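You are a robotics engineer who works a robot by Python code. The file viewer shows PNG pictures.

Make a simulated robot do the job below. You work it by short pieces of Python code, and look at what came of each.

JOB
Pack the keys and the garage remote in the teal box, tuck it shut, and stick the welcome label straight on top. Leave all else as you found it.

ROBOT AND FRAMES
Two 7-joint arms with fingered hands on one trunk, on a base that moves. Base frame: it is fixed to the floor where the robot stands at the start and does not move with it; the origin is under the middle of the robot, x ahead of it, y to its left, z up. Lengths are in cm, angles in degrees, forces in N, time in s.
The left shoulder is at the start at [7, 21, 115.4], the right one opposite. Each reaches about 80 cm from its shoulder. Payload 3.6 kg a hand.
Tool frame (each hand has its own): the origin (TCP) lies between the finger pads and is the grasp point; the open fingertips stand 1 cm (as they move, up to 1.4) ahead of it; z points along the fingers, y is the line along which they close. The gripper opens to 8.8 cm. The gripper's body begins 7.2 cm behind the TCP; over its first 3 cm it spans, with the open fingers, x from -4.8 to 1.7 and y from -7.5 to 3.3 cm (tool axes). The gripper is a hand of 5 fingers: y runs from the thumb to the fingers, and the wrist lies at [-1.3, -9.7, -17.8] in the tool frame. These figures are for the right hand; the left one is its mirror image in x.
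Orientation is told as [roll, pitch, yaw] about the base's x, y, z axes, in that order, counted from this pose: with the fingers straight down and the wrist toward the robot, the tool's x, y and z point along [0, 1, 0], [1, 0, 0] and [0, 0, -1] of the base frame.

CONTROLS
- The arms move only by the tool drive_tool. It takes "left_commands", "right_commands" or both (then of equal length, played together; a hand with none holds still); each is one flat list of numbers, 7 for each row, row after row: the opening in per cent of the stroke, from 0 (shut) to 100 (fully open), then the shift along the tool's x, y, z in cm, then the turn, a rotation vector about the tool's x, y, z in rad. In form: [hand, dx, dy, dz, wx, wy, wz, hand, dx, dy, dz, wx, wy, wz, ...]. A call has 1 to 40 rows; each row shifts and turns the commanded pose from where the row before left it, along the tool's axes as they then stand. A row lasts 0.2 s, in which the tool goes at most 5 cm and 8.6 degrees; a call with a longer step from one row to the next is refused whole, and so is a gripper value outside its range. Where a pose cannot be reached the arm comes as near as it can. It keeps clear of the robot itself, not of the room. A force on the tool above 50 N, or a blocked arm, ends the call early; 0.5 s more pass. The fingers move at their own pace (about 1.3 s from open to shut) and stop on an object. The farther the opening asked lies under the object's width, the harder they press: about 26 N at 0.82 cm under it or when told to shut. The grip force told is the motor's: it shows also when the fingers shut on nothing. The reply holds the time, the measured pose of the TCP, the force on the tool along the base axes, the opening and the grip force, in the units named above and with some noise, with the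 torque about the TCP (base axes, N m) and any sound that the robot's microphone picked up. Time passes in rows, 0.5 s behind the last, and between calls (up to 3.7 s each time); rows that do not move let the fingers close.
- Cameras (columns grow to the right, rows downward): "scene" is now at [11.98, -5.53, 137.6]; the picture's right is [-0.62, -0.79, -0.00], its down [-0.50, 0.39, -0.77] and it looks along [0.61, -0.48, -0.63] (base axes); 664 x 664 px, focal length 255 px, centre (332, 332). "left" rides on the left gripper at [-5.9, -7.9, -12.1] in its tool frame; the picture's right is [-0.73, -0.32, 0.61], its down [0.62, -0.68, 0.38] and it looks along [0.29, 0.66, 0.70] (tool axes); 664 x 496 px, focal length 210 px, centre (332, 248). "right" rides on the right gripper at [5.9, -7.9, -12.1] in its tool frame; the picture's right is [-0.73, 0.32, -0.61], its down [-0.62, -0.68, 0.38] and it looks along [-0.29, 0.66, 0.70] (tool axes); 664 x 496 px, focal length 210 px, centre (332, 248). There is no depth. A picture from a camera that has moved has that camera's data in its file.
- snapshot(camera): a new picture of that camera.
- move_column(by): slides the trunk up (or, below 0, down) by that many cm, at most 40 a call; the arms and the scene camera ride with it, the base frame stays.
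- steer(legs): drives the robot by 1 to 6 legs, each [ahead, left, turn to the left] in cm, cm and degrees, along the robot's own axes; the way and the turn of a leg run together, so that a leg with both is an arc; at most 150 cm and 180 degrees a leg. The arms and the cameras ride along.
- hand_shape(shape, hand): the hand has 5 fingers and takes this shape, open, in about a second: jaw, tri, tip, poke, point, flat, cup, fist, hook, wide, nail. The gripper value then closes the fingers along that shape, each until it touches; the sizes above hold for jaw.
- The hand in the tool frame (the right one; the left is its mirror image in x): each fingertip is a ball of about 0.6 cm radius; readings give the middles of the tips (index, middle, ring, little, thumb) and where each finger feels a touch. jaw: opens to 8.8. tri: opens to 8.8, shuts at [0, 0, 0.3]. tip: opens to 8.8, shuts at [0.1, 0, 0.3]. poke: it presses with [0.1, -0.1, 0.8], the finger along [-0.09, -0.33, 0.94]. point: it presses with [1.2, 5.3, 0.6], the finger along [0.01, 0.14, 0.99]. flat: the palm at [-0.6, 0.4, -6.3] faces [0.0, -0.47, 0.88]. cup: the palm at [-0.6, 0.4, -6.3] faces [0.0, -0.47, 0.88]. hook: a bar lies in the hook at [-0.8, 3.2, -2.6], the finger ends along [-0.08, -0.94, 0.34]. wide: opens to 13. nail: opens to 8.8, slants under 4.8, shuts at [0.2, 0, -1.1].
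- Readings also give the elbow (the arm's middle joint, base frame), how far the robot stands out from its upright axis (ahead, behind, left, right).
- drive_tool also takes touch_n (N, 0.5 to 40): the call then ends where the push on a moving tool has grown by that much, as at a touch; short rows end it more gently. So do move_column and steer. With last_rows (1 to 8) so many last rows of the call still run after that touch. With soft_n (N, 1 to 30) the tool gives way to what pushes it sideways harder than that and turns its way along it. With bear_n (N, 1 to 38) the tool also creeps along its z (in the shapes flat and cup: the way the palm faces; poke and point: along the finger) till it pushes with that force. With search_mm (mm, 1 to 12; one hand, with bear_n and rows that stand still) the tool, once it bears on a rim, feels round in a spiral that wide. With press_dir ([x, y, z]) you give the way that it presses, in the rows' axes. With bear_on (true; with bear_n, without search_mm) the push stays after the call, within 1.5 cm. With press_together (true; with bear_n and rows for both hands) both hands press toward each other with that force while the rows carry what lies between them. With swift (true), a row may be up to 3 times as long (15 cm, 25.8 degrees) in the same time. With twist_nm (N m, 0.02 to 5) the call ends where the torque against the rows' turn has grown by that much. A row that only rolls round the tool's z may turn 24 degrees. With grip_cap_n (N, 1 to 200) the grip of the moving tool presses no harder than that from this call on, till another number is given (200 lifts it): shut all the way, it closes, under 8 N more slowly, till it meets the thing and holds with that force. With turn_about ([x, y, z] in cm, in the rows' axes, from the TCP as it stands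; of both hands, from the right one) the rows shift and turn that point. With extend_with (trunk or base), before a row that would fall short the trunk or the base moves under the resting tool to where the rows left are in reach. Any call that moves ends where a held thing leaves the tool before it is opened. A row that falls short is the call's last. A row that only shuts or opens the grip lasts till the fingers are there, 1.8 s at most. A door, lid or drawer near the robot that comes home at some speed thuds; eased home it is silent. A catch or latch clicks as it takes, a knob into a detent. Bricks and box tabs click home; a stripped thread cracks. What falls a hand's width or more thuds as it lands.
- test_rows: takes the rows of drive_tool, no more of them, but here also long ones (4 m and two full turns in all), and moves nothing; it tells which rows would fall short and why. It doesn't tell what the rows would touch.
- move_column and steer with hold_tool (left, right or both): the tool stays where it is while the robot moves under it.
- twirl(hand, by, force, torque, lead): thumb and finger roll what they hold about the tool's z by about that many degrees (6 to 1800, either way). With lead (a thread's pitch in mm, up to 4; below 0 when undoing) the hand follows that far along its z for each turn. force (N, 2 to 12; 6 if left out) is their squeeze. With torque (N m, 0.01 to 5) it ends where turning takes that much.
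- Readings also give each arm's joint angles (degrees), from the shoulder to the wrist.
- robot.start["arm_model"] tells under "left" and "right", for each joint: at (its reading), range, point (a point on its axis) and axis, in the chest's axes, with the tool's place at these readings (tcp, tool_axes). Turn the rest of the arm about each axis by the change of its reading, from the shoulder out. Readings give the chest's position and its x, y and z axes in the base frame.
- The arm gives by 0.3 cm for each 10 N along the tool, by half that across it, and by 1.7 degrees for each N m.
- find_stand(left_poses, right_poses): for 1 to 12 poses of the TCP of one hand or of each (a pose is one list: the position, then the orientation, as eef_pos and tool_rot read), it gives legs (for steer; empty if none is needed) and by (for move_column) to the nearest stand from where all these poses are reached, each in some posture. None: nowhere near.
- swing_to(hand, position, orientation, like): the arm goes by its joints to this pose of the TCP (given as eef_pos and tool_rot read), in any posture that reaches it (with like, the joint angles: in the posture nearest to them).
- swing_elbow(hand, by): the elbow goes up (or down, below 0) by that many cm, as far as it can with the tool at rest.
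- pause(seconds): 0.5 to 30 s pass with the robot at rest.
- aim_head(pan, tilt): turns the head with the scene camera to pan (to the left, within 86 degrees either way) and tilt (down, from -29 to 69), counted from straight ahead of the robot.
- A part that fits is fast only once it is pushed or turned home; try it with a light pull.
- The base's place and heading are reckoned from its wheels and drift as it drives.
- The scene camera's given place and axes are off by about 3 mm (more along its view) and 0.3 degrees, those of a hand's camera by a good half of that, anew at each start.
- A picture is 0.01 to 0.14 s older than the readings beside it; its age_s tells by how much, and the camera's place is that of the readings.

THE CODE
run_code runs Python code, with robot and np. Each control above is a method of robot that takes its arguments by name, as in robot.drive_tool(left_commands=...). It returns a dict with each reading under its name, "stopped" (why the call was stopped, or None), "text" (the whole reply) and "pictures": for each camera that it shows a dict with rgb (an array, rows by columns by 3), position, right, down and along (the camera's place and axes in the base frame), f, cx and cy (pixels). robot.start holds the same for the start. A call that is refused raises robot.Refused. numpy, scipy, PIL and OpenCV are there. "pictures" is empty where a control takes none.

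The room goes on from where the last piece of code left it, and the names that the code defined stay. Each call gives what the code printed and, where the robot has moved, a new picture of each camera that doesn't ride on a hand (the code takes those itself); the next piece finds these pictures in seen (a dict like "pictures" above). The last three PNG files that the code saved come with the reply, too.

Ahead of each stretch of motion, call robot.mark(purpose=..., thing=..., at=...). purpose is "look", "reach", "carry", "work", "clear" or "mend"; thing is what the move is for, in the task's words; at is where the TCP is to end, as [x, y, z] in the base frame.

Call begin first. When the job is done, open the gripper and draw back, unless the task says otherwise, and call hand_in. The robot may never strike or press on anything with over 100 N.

Request:
begin()

```text
The code runs in /workdir/runs/start0.
clock: 0.0
left_eef_pos: [52.6, -8.77, 118.55]
left_tool_rot: [0.2, 0.1, -0.1]
left_ft_force: [-0.4, 0.0, -0.1]
left_wrist_torque: [0.01, 0.0, 0.01]
left_finger_gap: 8.75
left_finger_force: 0.0
left_shape: jaw
left_fingertips: [[-0.53, 4.91, 0.18], [0.85, 5.03, 0.31], [2.15, 4.99, -0.01], [3.59, 4.77, -1.61], [-0.05, -4.98, 0.15]]
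left_joint angles: [127.5, 3.0, -99.5, 78.0, -87.6, 80.8, -105.1]
left_elbow: [31.74, 19.78, 133.92]
right_eef_pos: [30.8, -44.73, 105.51]
right_tool_rot: [0.0, 0.1, 0.0]
right_ft_force: [-0.2, 0.3, 0.6]
right_wrist_torque: [-0.02, -0.01, 0.01]
right_finger_gap: 8.75
right_finger_force: 0.1
right_shape: jaw
right_fingertips: [[0.51, 4.9, 0.21], [-0.95, 4.98, 0.33], [-2.25, 5.04, 0.05], [-3.6, 4.76, -1.62], [0.02, -5.02, 0.09]]
right_joint angles: [-63.9, 59.6, 92.2, 132.3, 89.2, -80.9, 12.0]
right_elbow: [-4.81, -48.84, 110.14]
trunk travel left (down, up): [-69.0, 25.0]
robot x, y, heading: [0.06, 0.06, -0.3]
stands out: [59.0, 26.7, 26.8, 55.0]
chest position: [0.21, -0.21, 115.45]
chest axes: [[1.0, 0.0, -0.0017], [0.0, 1.0, 0.0019], [0.0017, -0.0019, 1.0]]
head pan, tilt: [-38.0, 39.1]
at 0 s; pictures: scene
```

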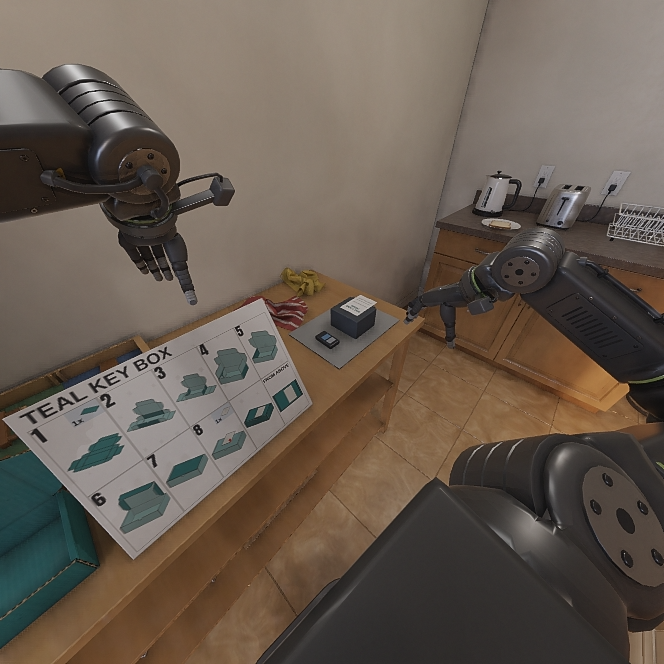

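```python
from PIL import Image
import json
print(robot.start.keys())
print(robot.start['arm_model'])
def save(p,name,scale=1,crop=None):
    im=Image.fromarray(np.asarray(p['rgb']).astype(np.uint8))
    if crop: im=im.crop(crop)
    if scale!=1: im=im.resize((int(im.width*scale),int(im.height*scale)),Image.LANCZOS)
    im.save(name)
s0=robot.snapshot(camera='scene')
print(s0.keys()); print(s0['text'])
p=s0['pictures']['scene']; print({k:v for k,v in p.items() if k!='rgb'})
save(p,'a.png',3,(0,280,340,580))
l=robot.snapshot(camera='left')['pictures']['left']; save(l,'l.png',2)
r=robot.snapshot(camera='right')['pictures']['right']; save(r,'r.png',2)
```

```text
dict_keys(['stopped', 'text', 'clock', 'left_eef_pos', 'left_tool_rot', 'left_ft_force', 'left_wrist_torque', 'left_finger_gap', 'left_finger_force', 'left_shape', 'left_fingertips', 'left_joint angles', 'left_elbow', 'right_eef_pos', 'right_tool_rot', 'right_ft_force', 'right_wrist_torque', 'right_finger_gap', 'right_finger_force', 'right_shape', 'right_fingertips', 'right_joint angles', 'right_elbow', 'trunk travel left (down, up)', 'robot x, y, heading', 'stands out', 'chest position', 'chest axes', 'head pan, tilt', 'pictures', 'arm_model'])
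{'left': {'at': [127.48, 2.95, -99.51, 78.01, -87.56, 80.79, -105.13], 'range': [[-66.0, 170.0], [-23.0, 147.0], [-147.0, 147.0], [2.0, 144.0], [-164.0, 164.0], [-81.0, 81.0], [-172.0, 172.0]], 'point': [[6.81, 14.45, 0.0], [6.81, 21.24, -0.01], [14.09, 21.73, 5.59], [31.5, 19.99, 18.38], [36.48, 11.86, 20.46], [42.47, -7.01, 21.06], [45.79, -7.02, 16.68]], 'axis': [[0.0, -1.0, 0.0019], [-0.6098, 0.0015, 0.7925], [-0.7915, -0.0527, -0.6089], [0.5947, 0.1636, -0.7871], [-0.3023, 0.9527, -0.0305], [0.7696, 0.2628, 0.582], [-0.6036, 0.002, 0.7973]], 'slides': [False, False, False, False, False, False, False], 'tcp': [52.2, -8.31, 3.3], 'tool_axes': [[-0.0003, 1.0, -0.0027], [1.0, 0.0003, 0.0022], [0.0022, -0.0027, -1.0]]}, 'right': {'at': [-63.89, 59.61, 92.16, 132.28, 89.21, -80.91, 12.02], 'range': [[-66.0, 170.0], [-23.0, 147.0], [-147.0, 147.0], [2.0, 144.0], [-164.0, 164.0], [-81.0, 81.0], [-172.0, 172.0]], 'point': [[6.81, -14.02, 0.05], [6.81, -20.82, 0.06], [2.63, -28.76, -1.98], [-4.92, -48.76, -5.53], [3.65, -49.68, -0.94], [20.79, -45.57, 8.1], [24.11, -45.58, 3.72]], 'axis': [[0.0, -1.0, 0.0019], [-0.4416, 0.0017, 0.8972], [-0.4539, -0.863, -0.2218], [-0.4705, 0.0207, 0.8822], [0.8652, 0.2071, 0.4566], [0.1667, -0.9777, 0.1275], [0.6035, -0.0011, -0.7973]], 'slides': [False, False, False, False, False, False, False], 'tcp': [30.51, -44.34, -9.66], 'tool_axes': [[-0.0007, 1.0, -0.0018], [1.0, 0.0007, 0.0021], [0.0021, -0.0018, -1.0]]}}
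dict_keys(['stopped', 'text', 'taken', 'pictures'])
taken
{'position': array([ 11.98,  -5.53, 137.6 ]), 'right': array([-6.154e-01, -7.882e-01, -4.000e-04]), 'down': array([-0.4982,  0.3894, -0.7747]), 'along': array([ 0.6108, -0.4765, -0.6324]), 'f': 255.1, 'cx': 332.0, 'cy': 332.0, 'age_s': 0.025}
at 0 s; pictures: a.png, l.png, r.png
```

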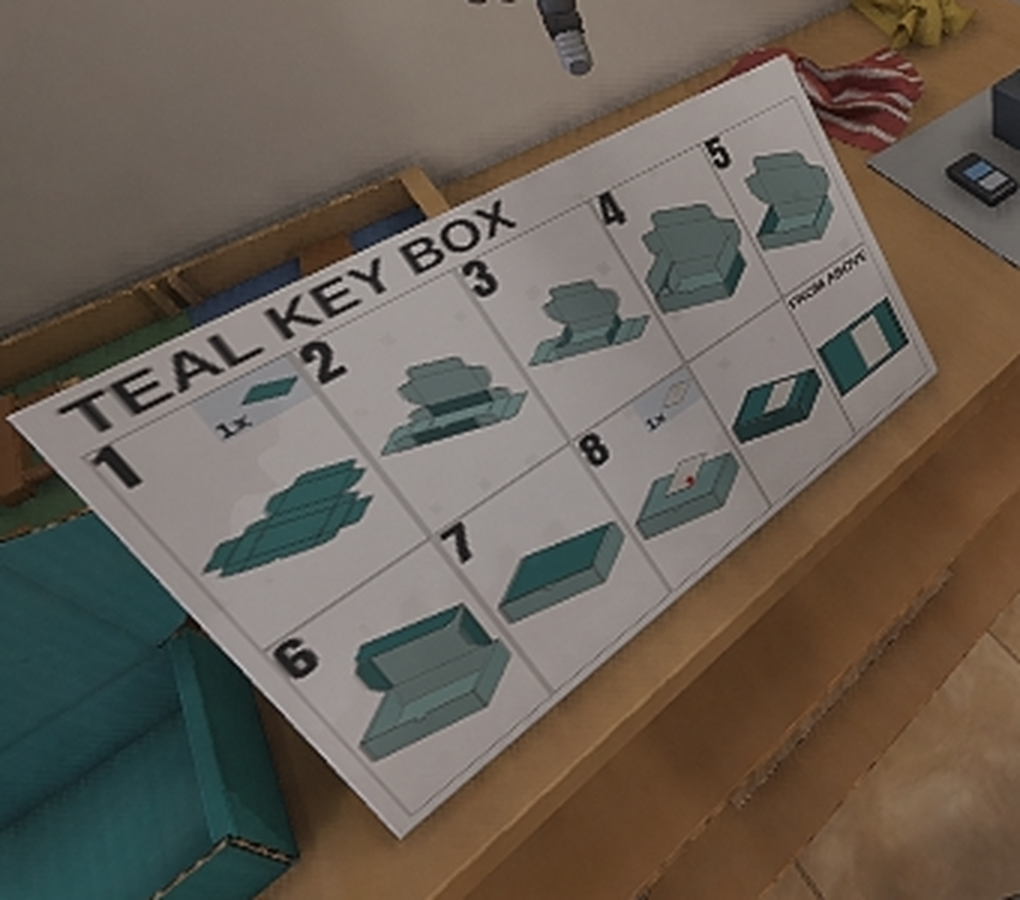

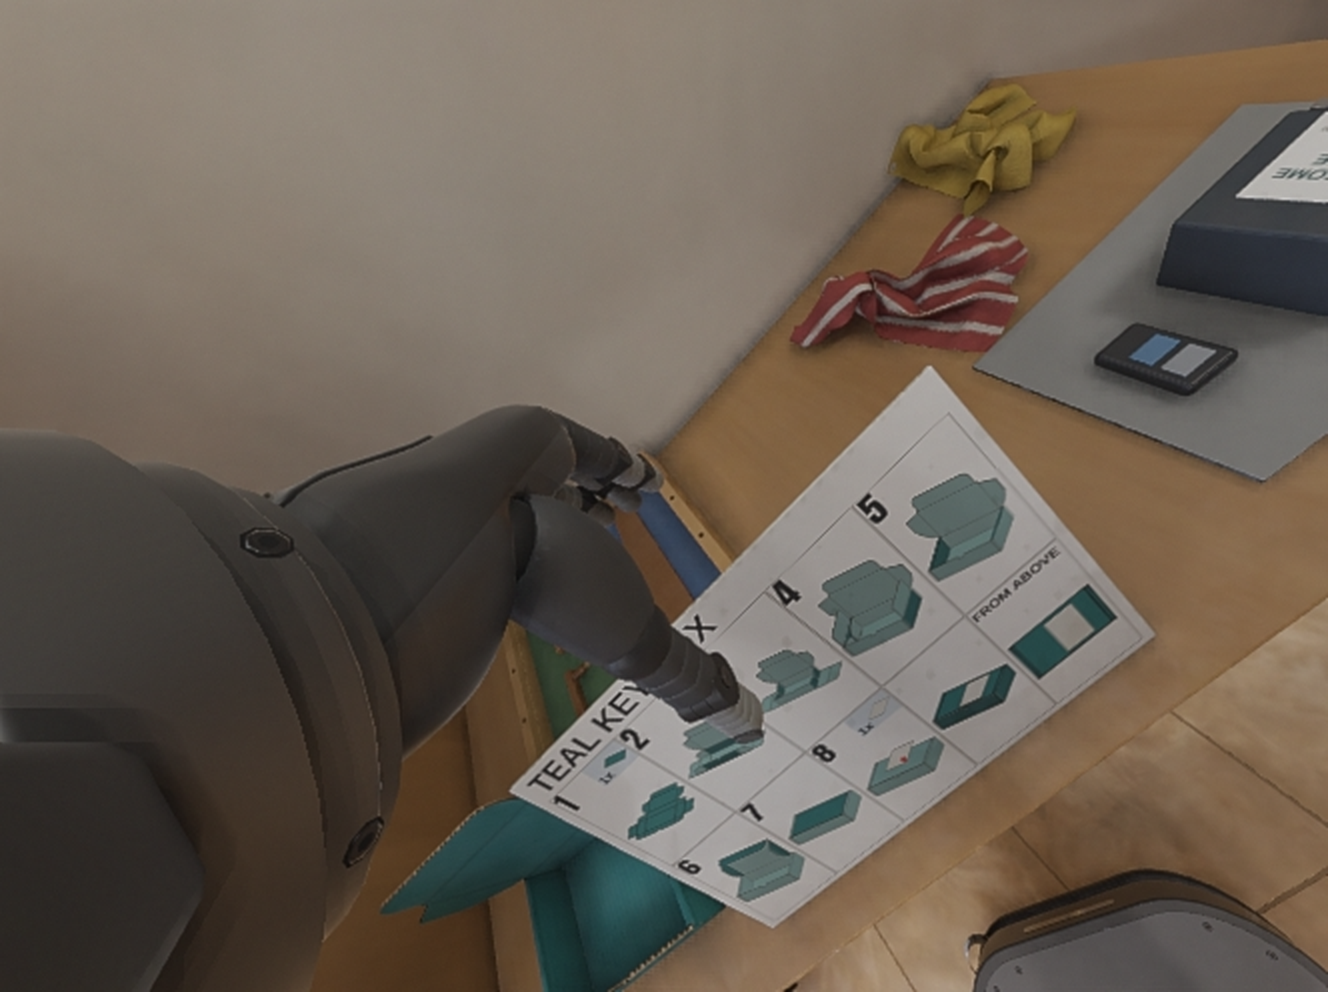

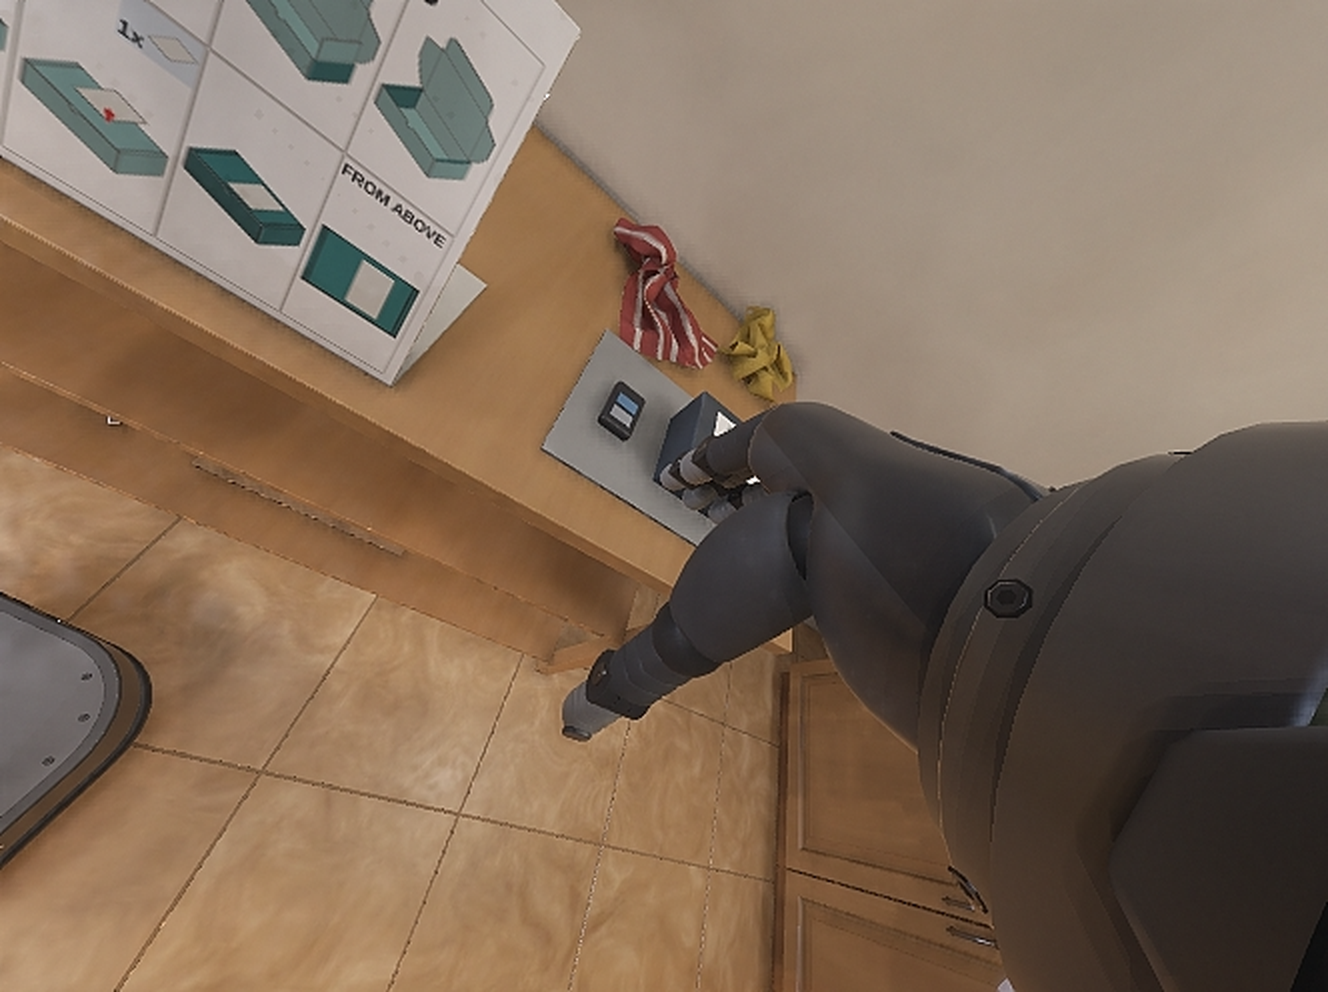

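```python
import cv2
P0={'scene':p,'left':l,'right':r}
def rect(p,pts,W,H,name):
    M=cv2.getPerspectiveTransform(np.float32(pts),np.float32([[0,0],[W,0],[W,H],[0,H]]))
    im=cv2.warpPerspective(np.asarray(p['rgb']).astype(np.uint8),M,(W,H),flags=cv2.INTER_CUBIC)
    Image.fromarray(im).save(name)
rect(p,[(2,418),(262,298),(313,403),(134,560)],1400,900,'sheet.png')
robot.mark(purpose='look',thing='teal box',at=[50,30,90])
o=robot.aim_head(pan=25,tilt=48)
print(o['text'])
```

```text
clock: 1.7
left_eef_pos: [52.56, -8.78, 118.57]
left_tool_rot: [0.2, 0.1, -0.1]
left_ft_force: [1.0, -0.2, 0.1]
left_wrist_torque: [0.0, -0.03, -0.04]
left_finger_gap: 8.75
left_finger_force: 0.1
left_shape: jaw
left_fingertips: [[-0.53, 4.91, 0.18], [0.85, 5.03, 0.31], [2.15, 4.99, -0.01], [3.59, 4.77, -1.61], [-0.05, -4.98, 0.15]]
left_joint angles: [127.5, 2.9, -99.5, 77.9, -87.5, 80.9, -105.2]
left_elbow: [31.99, 19.67, 133.67]
right_eef_pos: [30.78, -44.71, 105.52]
right_tool_rot: [0.1, 0.1, 0.0]
right_ft_force: [-0.1, 0.5, -0.1]
right_wrist_torque: [0.0, 0.02, 0.0]
right_finger_gap: 8.75
right_finger_force: 0.1
right_shape: jaw
right_fingertips: [[0.51, 4.9, 0.21], [-0.95, 4.98, 0.33], [-2.25, 5.04, 0.05], [-3.6, 4.76, -1.62], [0.02, -5.02, 0.09]]
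right_joint angles: [-63.9, 59.6, 92.2, 132.3, 89.3, -81.0, 12.1]
right_elbow: [-4.81, -48.84, 110.14]
trunk travel left (down, up): [-69.0, 25.0]
robot x, y, heading: [0.06, 0.06, -0.3]
stands out: [59.0, 26.7, 26.8, 55.0]
chest position: [0.21, -0.21, 115.45]
chest axes: [[1.0, 0.0, -0.0017], [0.0, 1.0, 0.0018], [0.0017, -0.0018, 1.0]]
head pan, tilt: [24.9, 47.9]
at 2 s; pictures: scene, sheet.png
```

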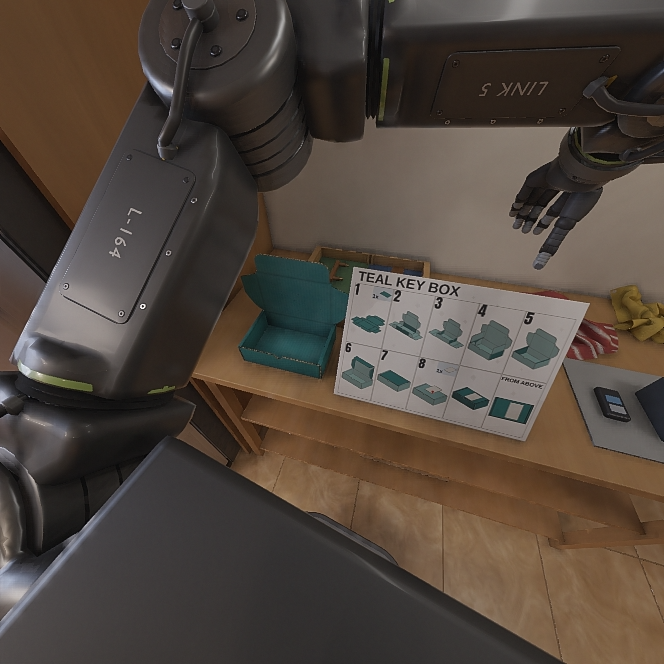

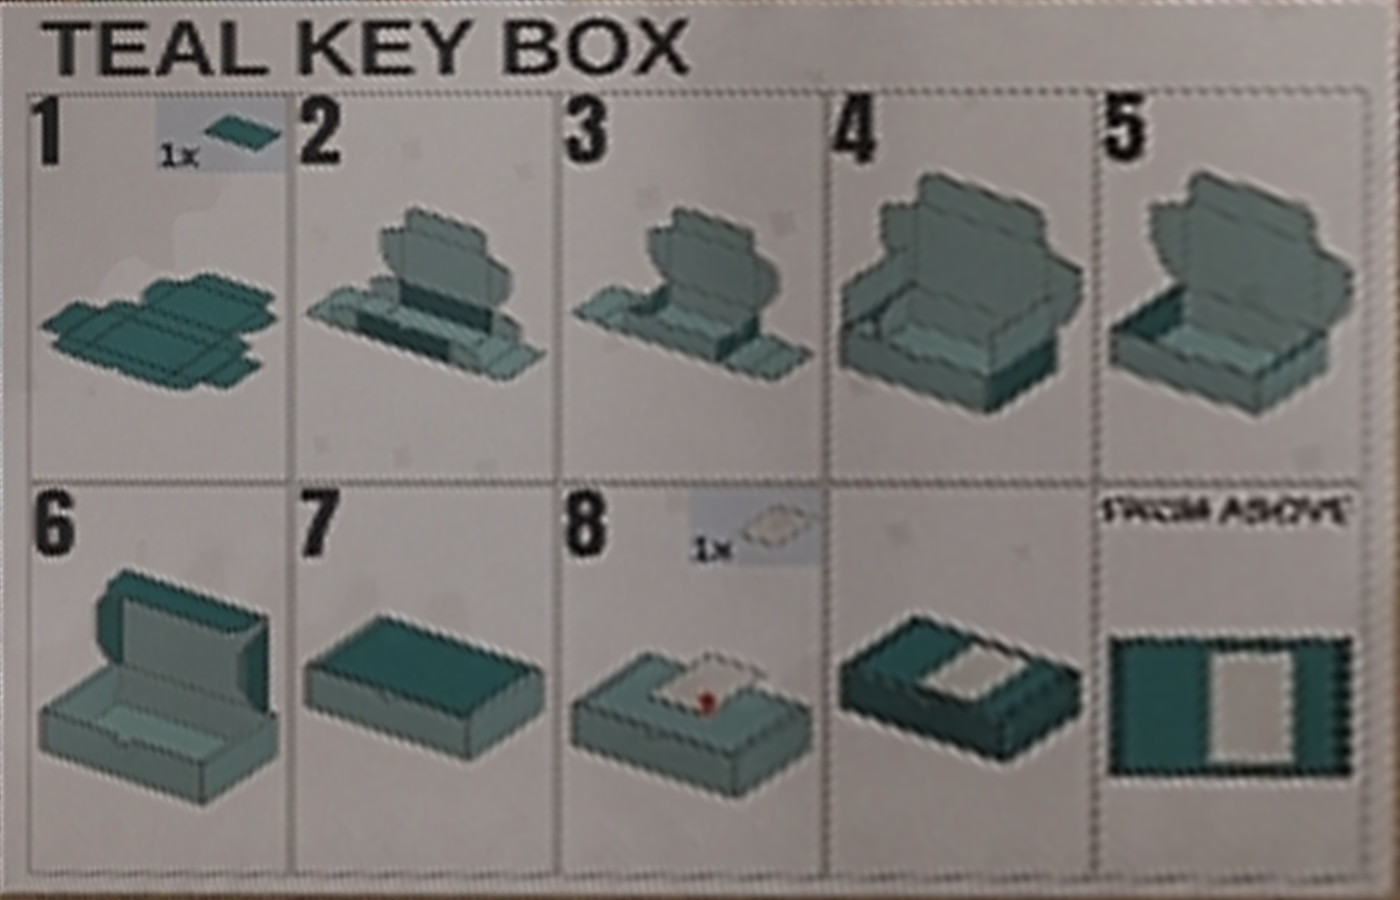

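```python
p1=seen['scene']; print({k:v for k,v in p1.items() if k!='rgb'})
save(p1,'a.png',6,(180,220,440,420))
save(p,'b.png',7,(260,250,420,390))
rect(p1,[(353,267),(589,303),(526,441),(333,397)],1400,900,'sheet.png')
```

```text
{'position': array([ 12.38,   3.07, 136.34]), 'right': array([ 0.4209, -0.9071, -0.0023]), 'down': array([-0.6745, -0.3112, -0.6695]), 'along': array([ 0.6065,  0.2833, -0.7428]), 'f': 255.1, 'cx': 332.0, 'cy': 332.0, 'age_s': 0.019}
at 2 s; pictures: a.png, b.png, sheet.png
```

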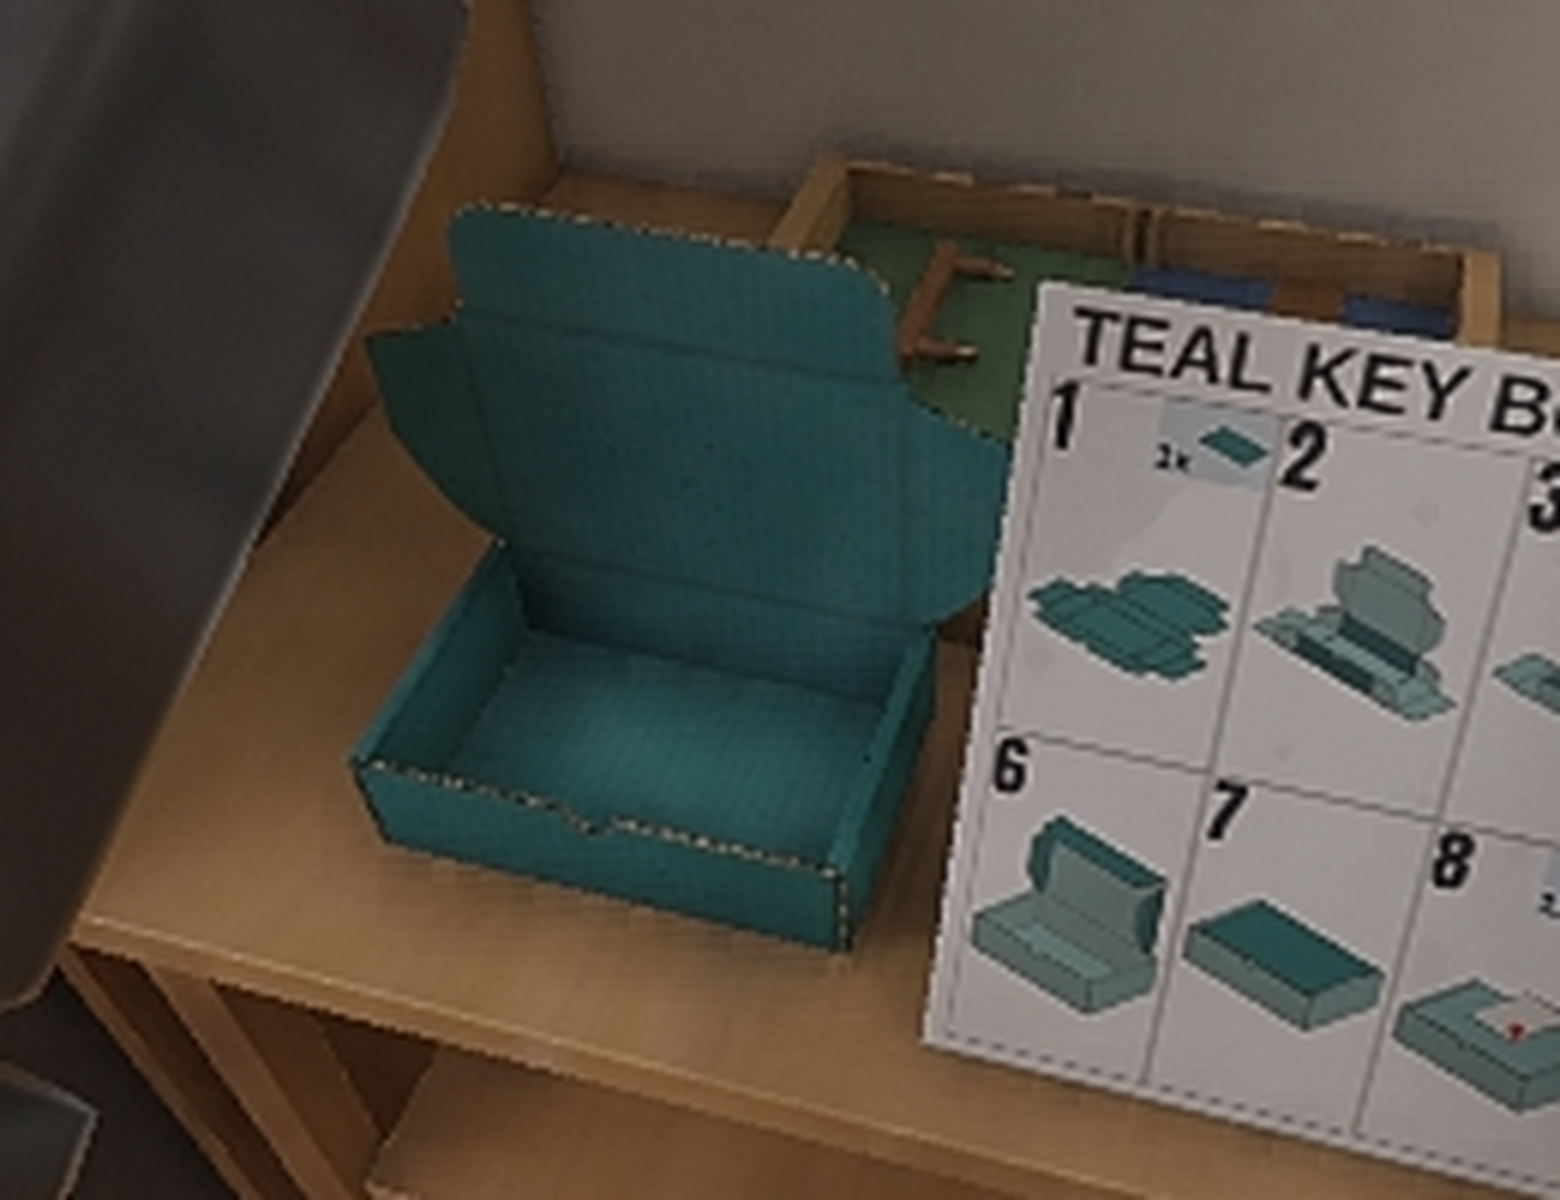

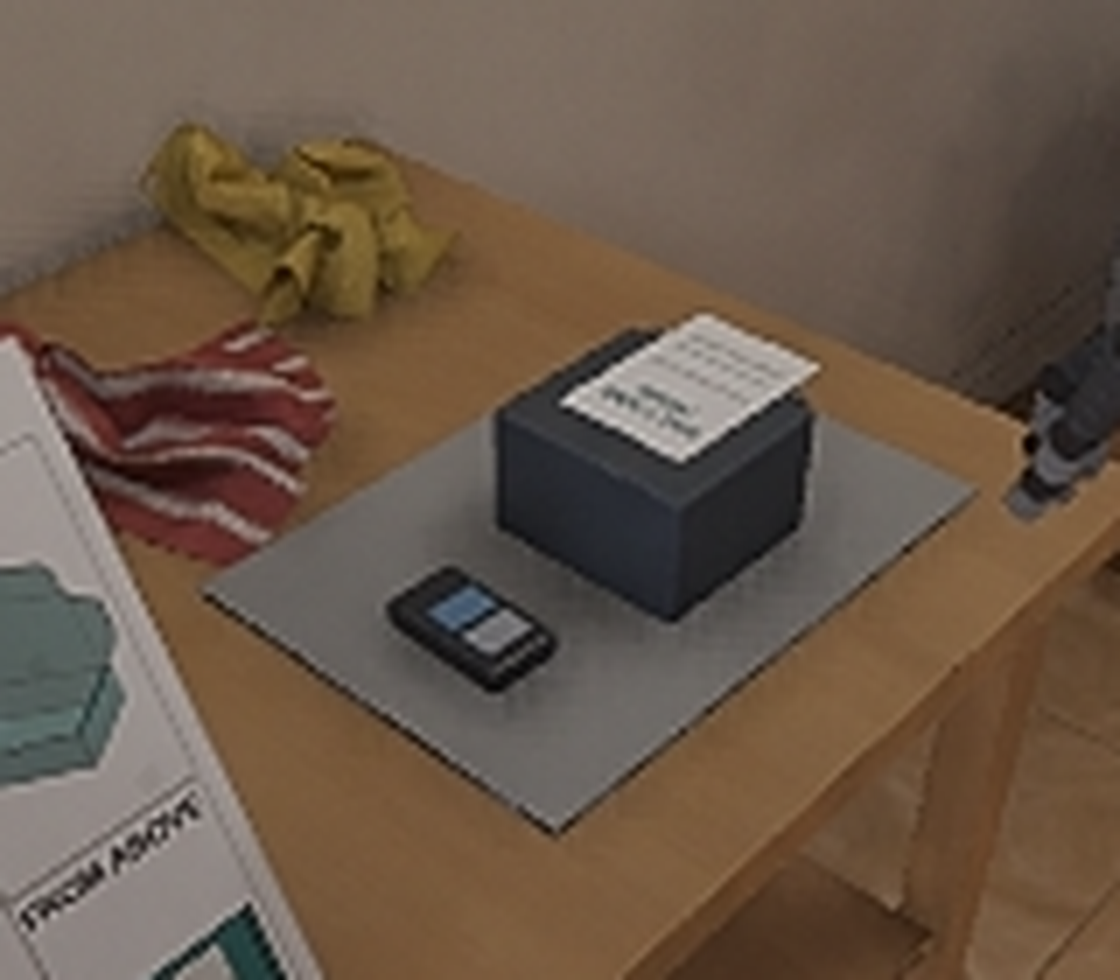

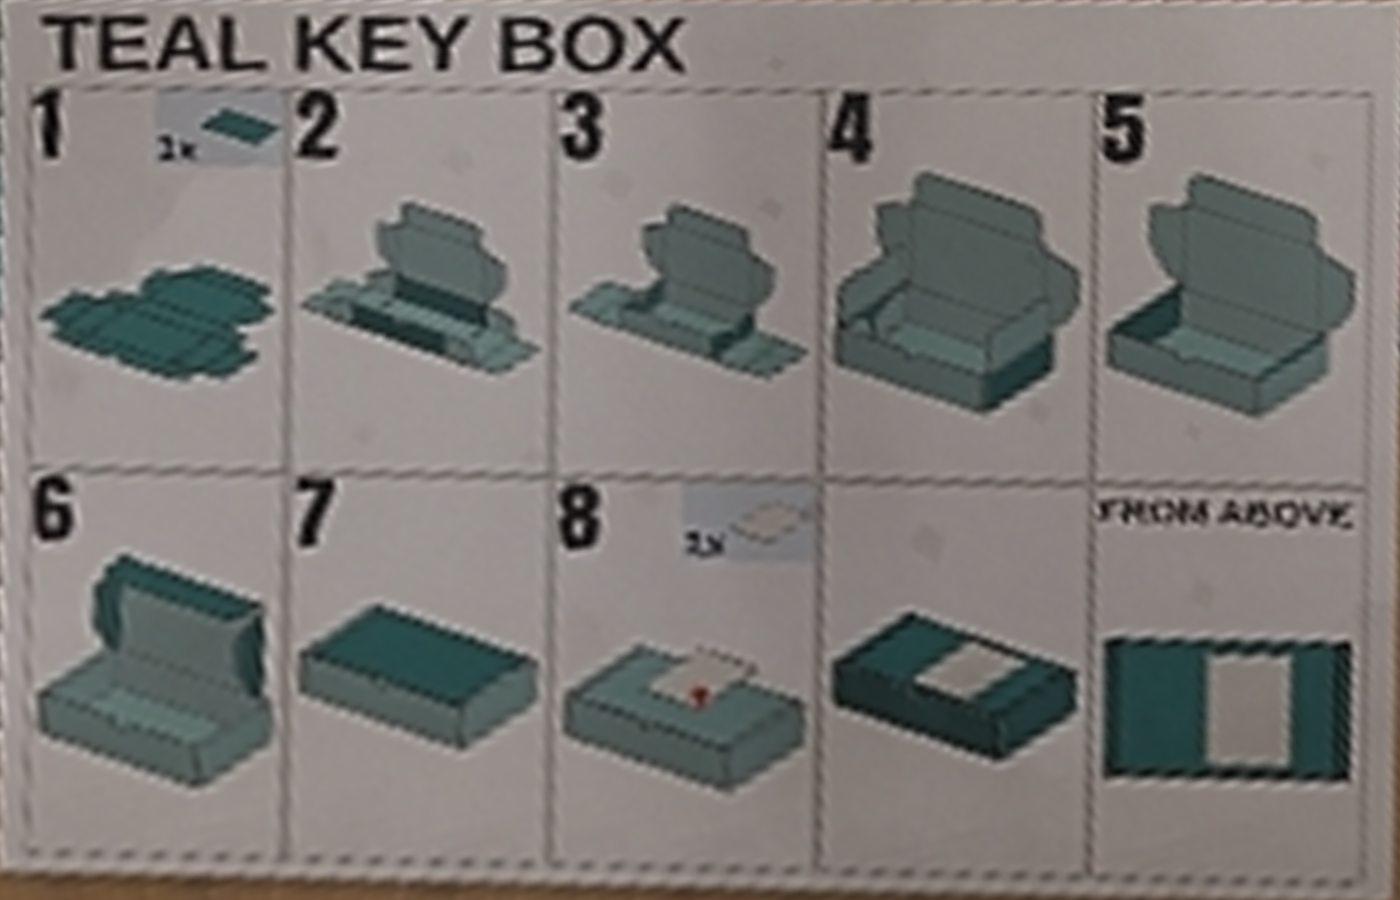

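```python
def ray(p,u,v):
    d=np.array(p['along'])+np.array(p['right'])*(u-p['cx'])/p['f']+np.array(p['down'])*(v-p['cy'])/p['f']
    return np.array(p['position'],float),d/np.linalg.norm(d)
def onz(p,u,v,z):
    o,d=ray(p,u,v); return o+d*(z-o[2])/d[2]
def tri(*obs):
    A=np.zeros((3,3));b=np.zeros(3)
    for (p,u,v) in obs:
        o,d=ray(p,u,v);M=np.eye(3)-np.outer(d,d);A+=M;b+=M@o
    X=np.linalg.solve(A,b)
    res=[np.linalg.norm(np.cross(X-ray(p,u,v)[0],ray(p,u,v)[1])) for p,u,v in obs]
    return X.round(2),np.round(res,2)
def proj(p,X):
    d=np.array(X,float)-np.array(p['position'])
    z=d@np.array(p['along'])
    return np.array([p['cx']+p['f']*(d@np.array(p['right']))/z,p['cy']+p['f']*(d@np.array(p['down']))/z])
np.set_printoptions(suppress=True,precision=2)
print('mat corner back-left',tri((p,260+203/7,250+596/7),(l,974/2,368/2),(r,609/2,329/2),(p1,562,359)))
print('mat corner front-left',tri((p,260+556/7,250+833/7),(l,1264/2,479/2),(r,541/2,447/2),(p1,594,446)))
print('sheet br',tri((p,313,403),(l,1155/2,636/2),(r,390/2,386/2),(p1,526,441)))
print('sheet tr',tri((p,262,298),(l,930/2,366/2),(r,580/2,33/2),(p1,589,303)))
print('sheet tl',tri((p,2,418),(l,510/2,792/2),(p1,353,267)))
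print('sheet bl',tri((p,134,560),(l,773/2,927/2),(p1,333.5,394)))
print('remote',tri((p,260+470/7,250+620/7),(l,1168/2,354/2),(r,624/2,408/2),(p1,612,402)))
print('box fr bottom',tri((p,299/3,280+858/3),(p1,180+845/6,220+950/6)))
print('box fr top',tri((p,229/3,280+838/3),(p1,180+838/6,220+872/6)))
```

```text
mat corner back-left (array([ 75.2 , -35.73,  80.44]), array([0.09, 0.16, 0.12, 0.16]))
mat corner front-left (array([ 51.87, -39.27,  80.39]), array([0.24, 0.17, 0.29, 0.14]))
sheet br (array([ 46.45, -25.96,  80.83]), array([0.29, 0.2 , 0.43, 0.27]))
sheet tr (array([ 61.39, -23.5 , 106.5 ]), array([0.33, 0.06, 0.35, 0.25]))
sheet tl (array([ 54.35,  17.72, 106.8 ]), array([0.24, 0.22, 0.2 ]))
sheet bl (array([39.74, 15.41, 80.49]), array([0.1 , 0.06, 0.15]))
remote (array([ 63.53, -43.65,  82.23]), array([0.18, 0.27, 0.3 , 0.4 ]))
box fr bottom (array([43.73, 21.04, 78.04]), array([0.05, 0.05]))
box fr top (array([43.31, 20.87, 84.75]), array([0.01, 0.01]))
at 2 s; pictures: none, as the robot has not moved
```

```python
ZT=80.2
c=lambda u,v:(180+u/6,220+v/6)
for n,(u,v) in dict(FLb=(386,843),FRb=(845,950),BLin=(530,630),BRin=(885,700),tabFL=(75,918),tabBL=(555,178),tabF2=(1400,1190)).items():
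    print(n,onz(p1,*c(u,v),ZT))
for z in (85,85.5,86):
  print(z,[ (n,onz(p1,*c(u,v),z)) for n,(u,v) in dict(FLt=(354,762),FRt=(838,872),BLt=(500,545),BRt=(935,628)).items()])
c2=lambda u,v:(260+u/7,250+v/7)
for n,(u,v) in dict(m1=(203,596),m2=(556,833),m3=(976,489),b1=(497,525),b2=(670,622),b3=(803,520),tabBR=(370,140),tabFR=(1120,470)).items():
    print(n,onz(p,*c2(u,v),ZT+0.2))
save(r,'a.png',6,(250,140,420,300))
save(l,'b.png',6,(470,10,664,250))
save(l,'c.png',6,(180,200,400,496))
```

```text
FLb [38.94 41.58 80.2 ]
FRb [42.62 20.38 80.2 ]
BLin [52.71 43.26 80.2 ]
BRin [56.01 24.9  80.2 ]
tabFL [30.09 51.29 80.2 ]
tabBL [89.84 66.59 80.2 ]
tabF2 [42.03 -3.37 80.2 ]
85 [('FLt', array([39.54, 42.21, 85.  ])), ('FRt', array([43.18, 20.79, 85.  ])), ('BLt', array([53.44, 44.44, 85.  ])), ('BRt', array([57.24, 22.84, 85.  ]))]
85.5 [('FLt', array([39.28, 41.83, 85.5 ])), ('FRt', array([42.88, 20.61, 85.5 ])), ('BLt', array([53.04, 44.04, 85.5 ])), ('BRt', array([56.8 , 22.65, 85.5 ]))]
86 [('FLt', array([39.01, 41.45, 86.  ])), ('FRt', array([42.58, 20.44, 86.  ])), ('BLt', array([52.64, 43.63, 86.  ])), ('BRt', array([56.36, 22.45, 86.  ]))]
m1 [ 75.11 -35.73  80.4 ]
m2 [ 51.96 -39.55  80.4 ]
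m3 [ 57.29 -73.08  80.4 ]
b1 [ 70.65 -50.84  80.4 ]
b2 [ 59.28 -52.75  80.4 ]
b3 [ 61.08 -63.78  80.4 ]
tabBR [112.2  -71.48  80.4 ]
tabFR [ 53.61 -80.61  80.4 ]
at 2 s; pictures: a.png, b.png, c.png
```

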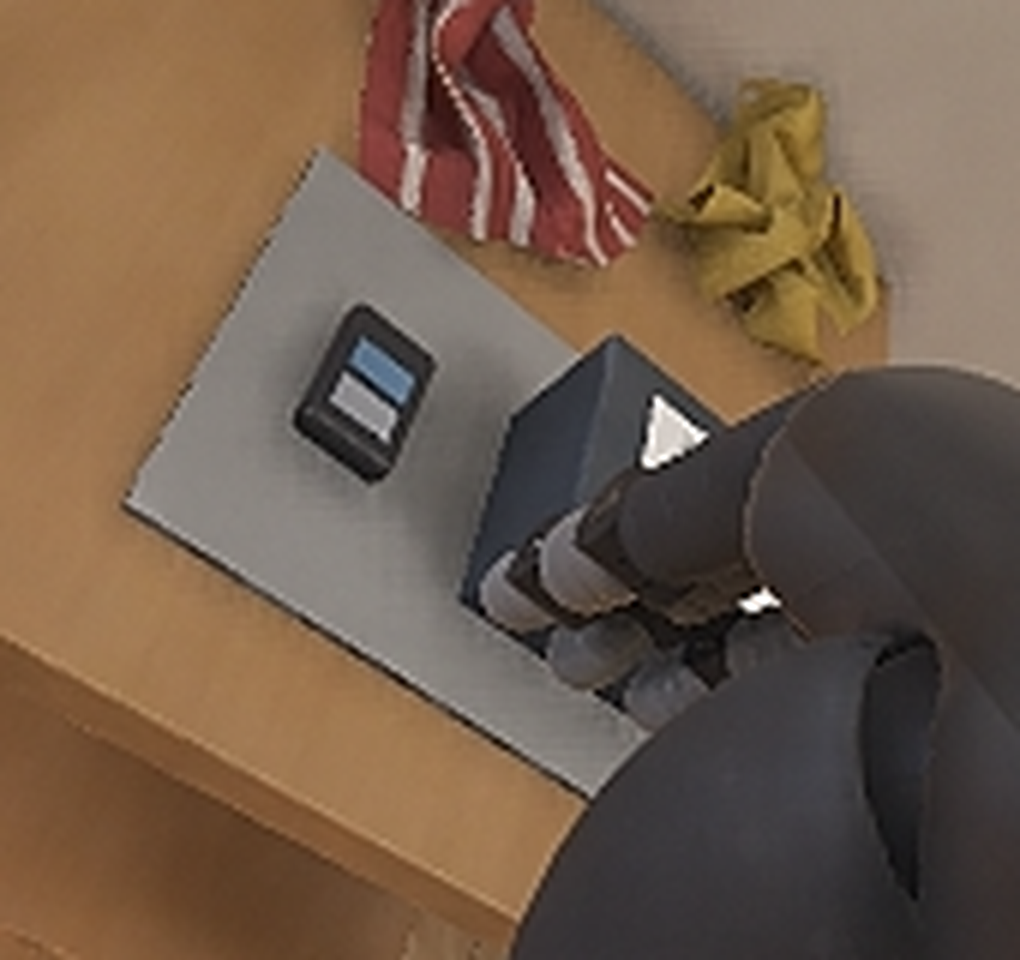

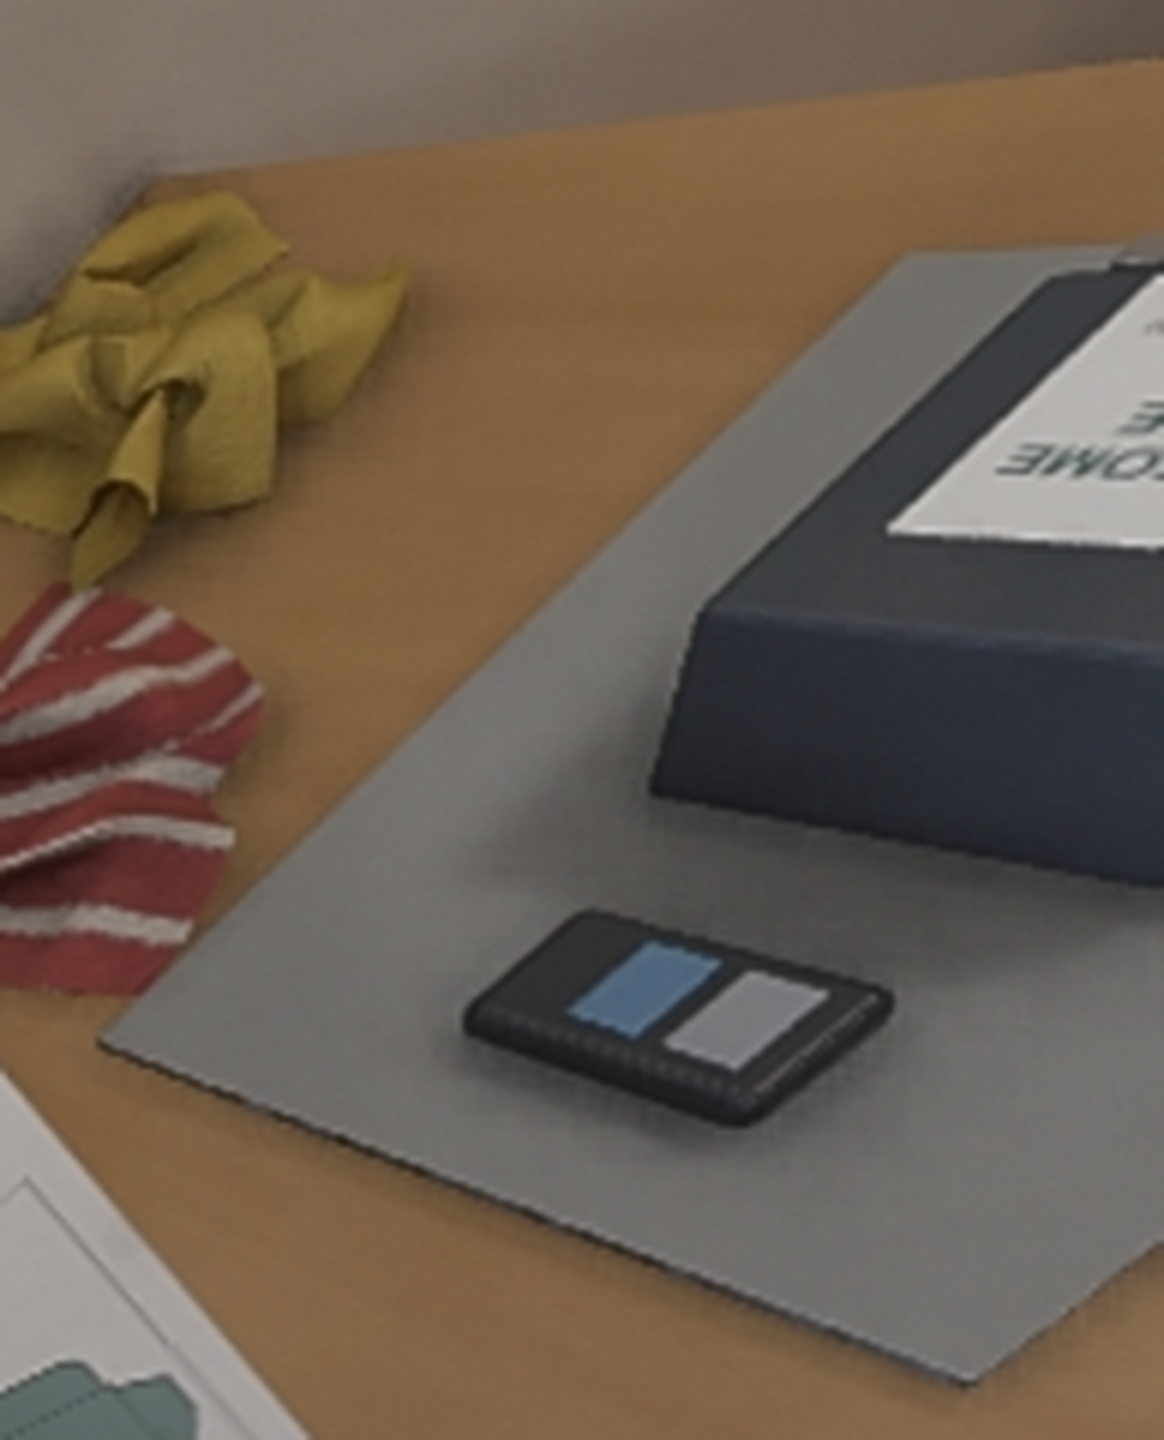

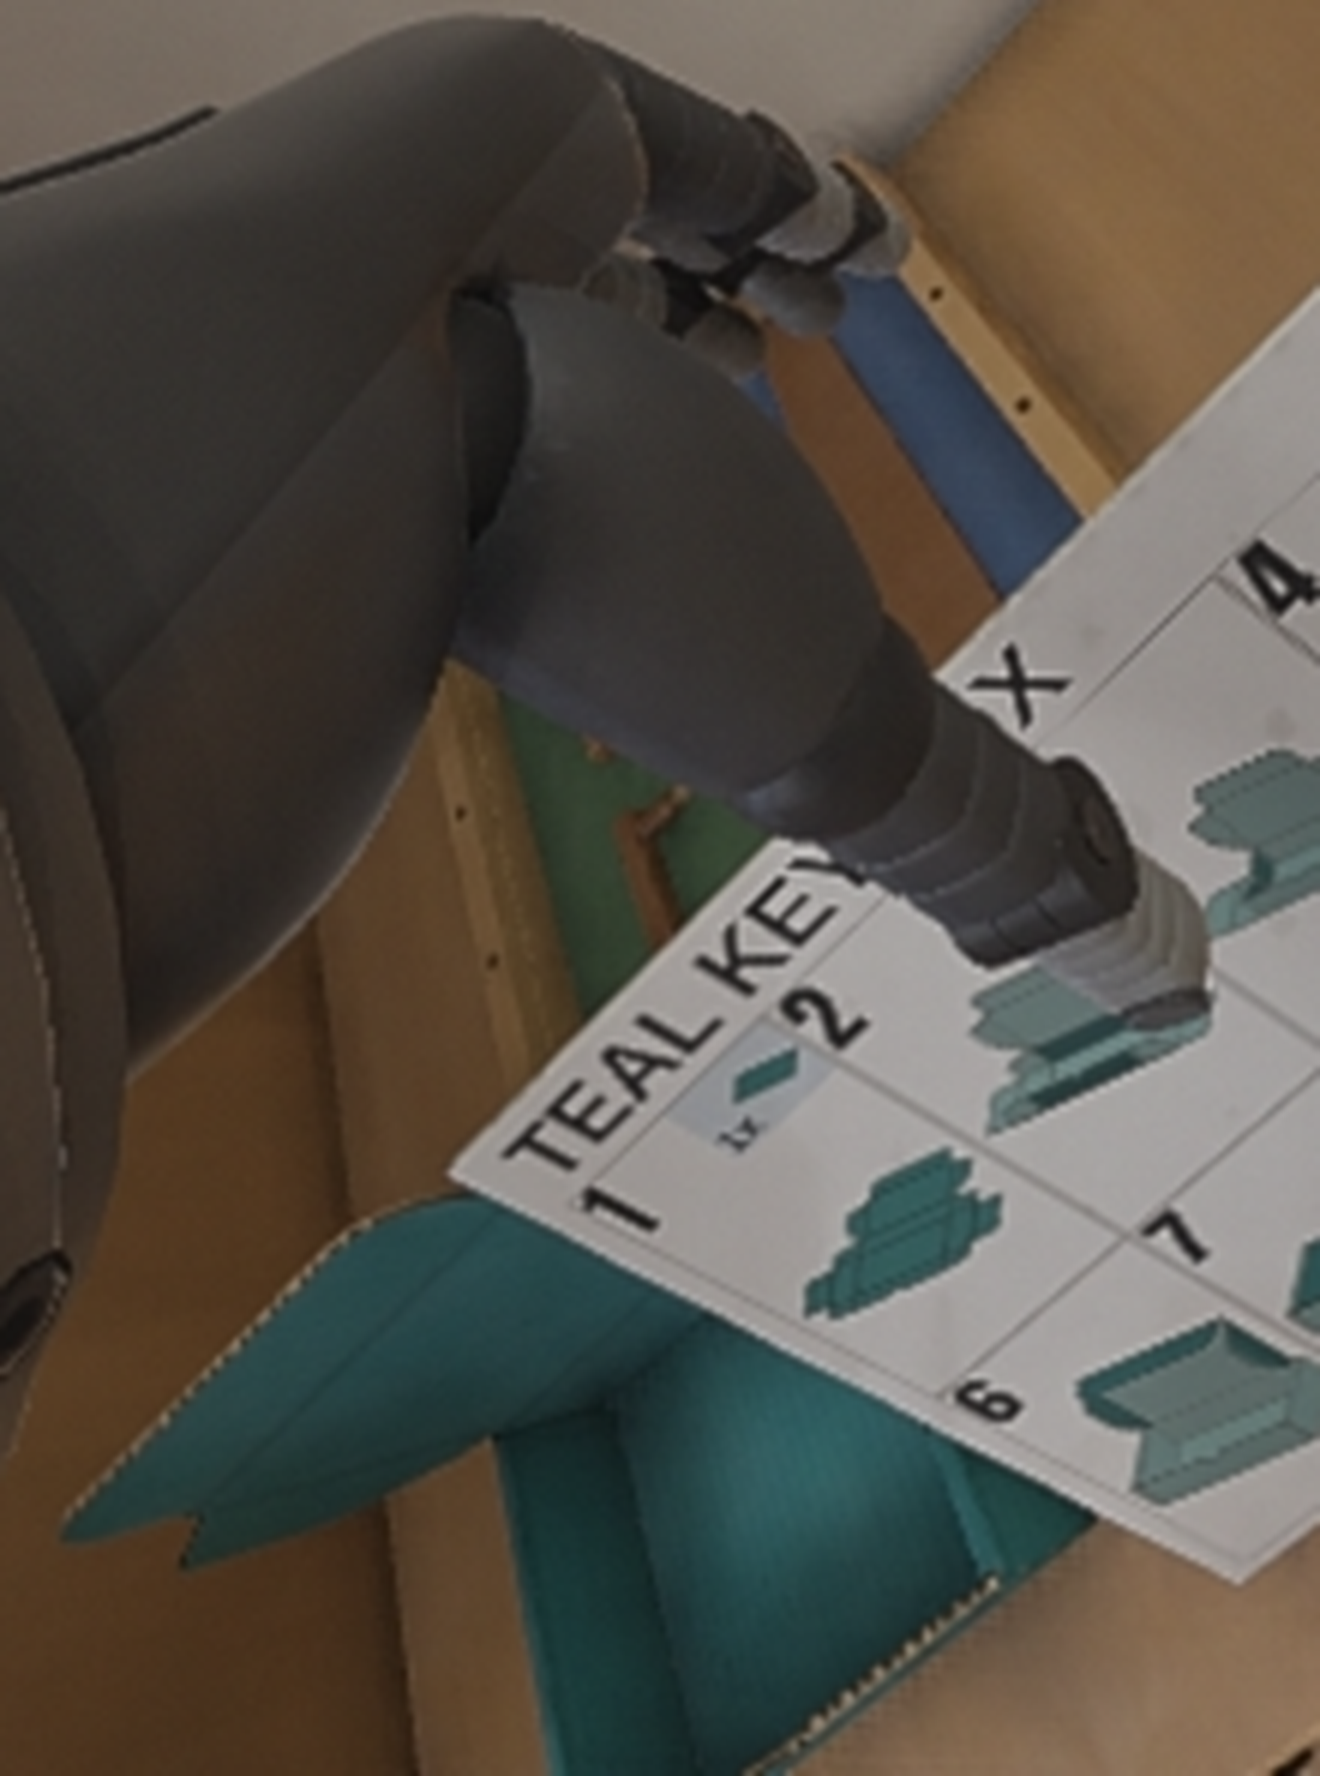

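```python
from scipy.spatial.transform import Rotation as Ro
TH=np.radians(9.5)
def uv(X):
    X=np.array(X,float); c_,s_=np.cos(TH),np.sin(TH)
    return np.array([c_*X[0]+s_*X[1],-s_*X[0]+c_*X[1],*X[2:]])
def xy(U):
    U=np.array(U,float); c_,s_=np.cos(TH),np.sin(TH)
    return np.array([c_*U[0]-s_*U[1],s_*U[0]+c_*U[1],*U[2:]])
for n,(u,v,z) in dict(cab1=(424,333,0),cab2=(500,372,0),cab3=(600,410,0),cnt1=(437,225,90),cnt2=(660,275,90),leg=(384,432,0)).items():
    print(n,uv(onz(p,u,v,z)))
print('cab tri',uv(tri((r,783/2,880/2),(p,480,362))[0]))
for n,(u,v,z) in dict(leftcab=(230,465,0),leftcab2=(190,425,0),lc3=(0,140,100),base=(390,555,30)).items():
    print(n,uv(onz(p1,u,v,z)))
save(p1,'a.png',3,(0,100,330,520))
save(p,'b.png',3,(340,140,664,480))
```

```text
cab1 [  66.39 -183.37    0.  ]
cab2 [   5.69 -179.44    0.  ]
cab3 [ -49.4  -187.51    0.  ]
cnt1 [  72.73 -169.06   90.  ]
cnt2 [ -23.1  -167.26   90.  ]
leg [ 41.2  -84.71   0.  ]
cab tri [ 14.38 -86.25  78.15]
leftcab [33.36 58.83  0.  ]
leftcab2 [45.36 90.16  0.  ]
lc3 [141.94 244.57 100.  ]
base [ 19.03 -15.89  30.  ]
at 2 s; pictures: a.png, b.png
```

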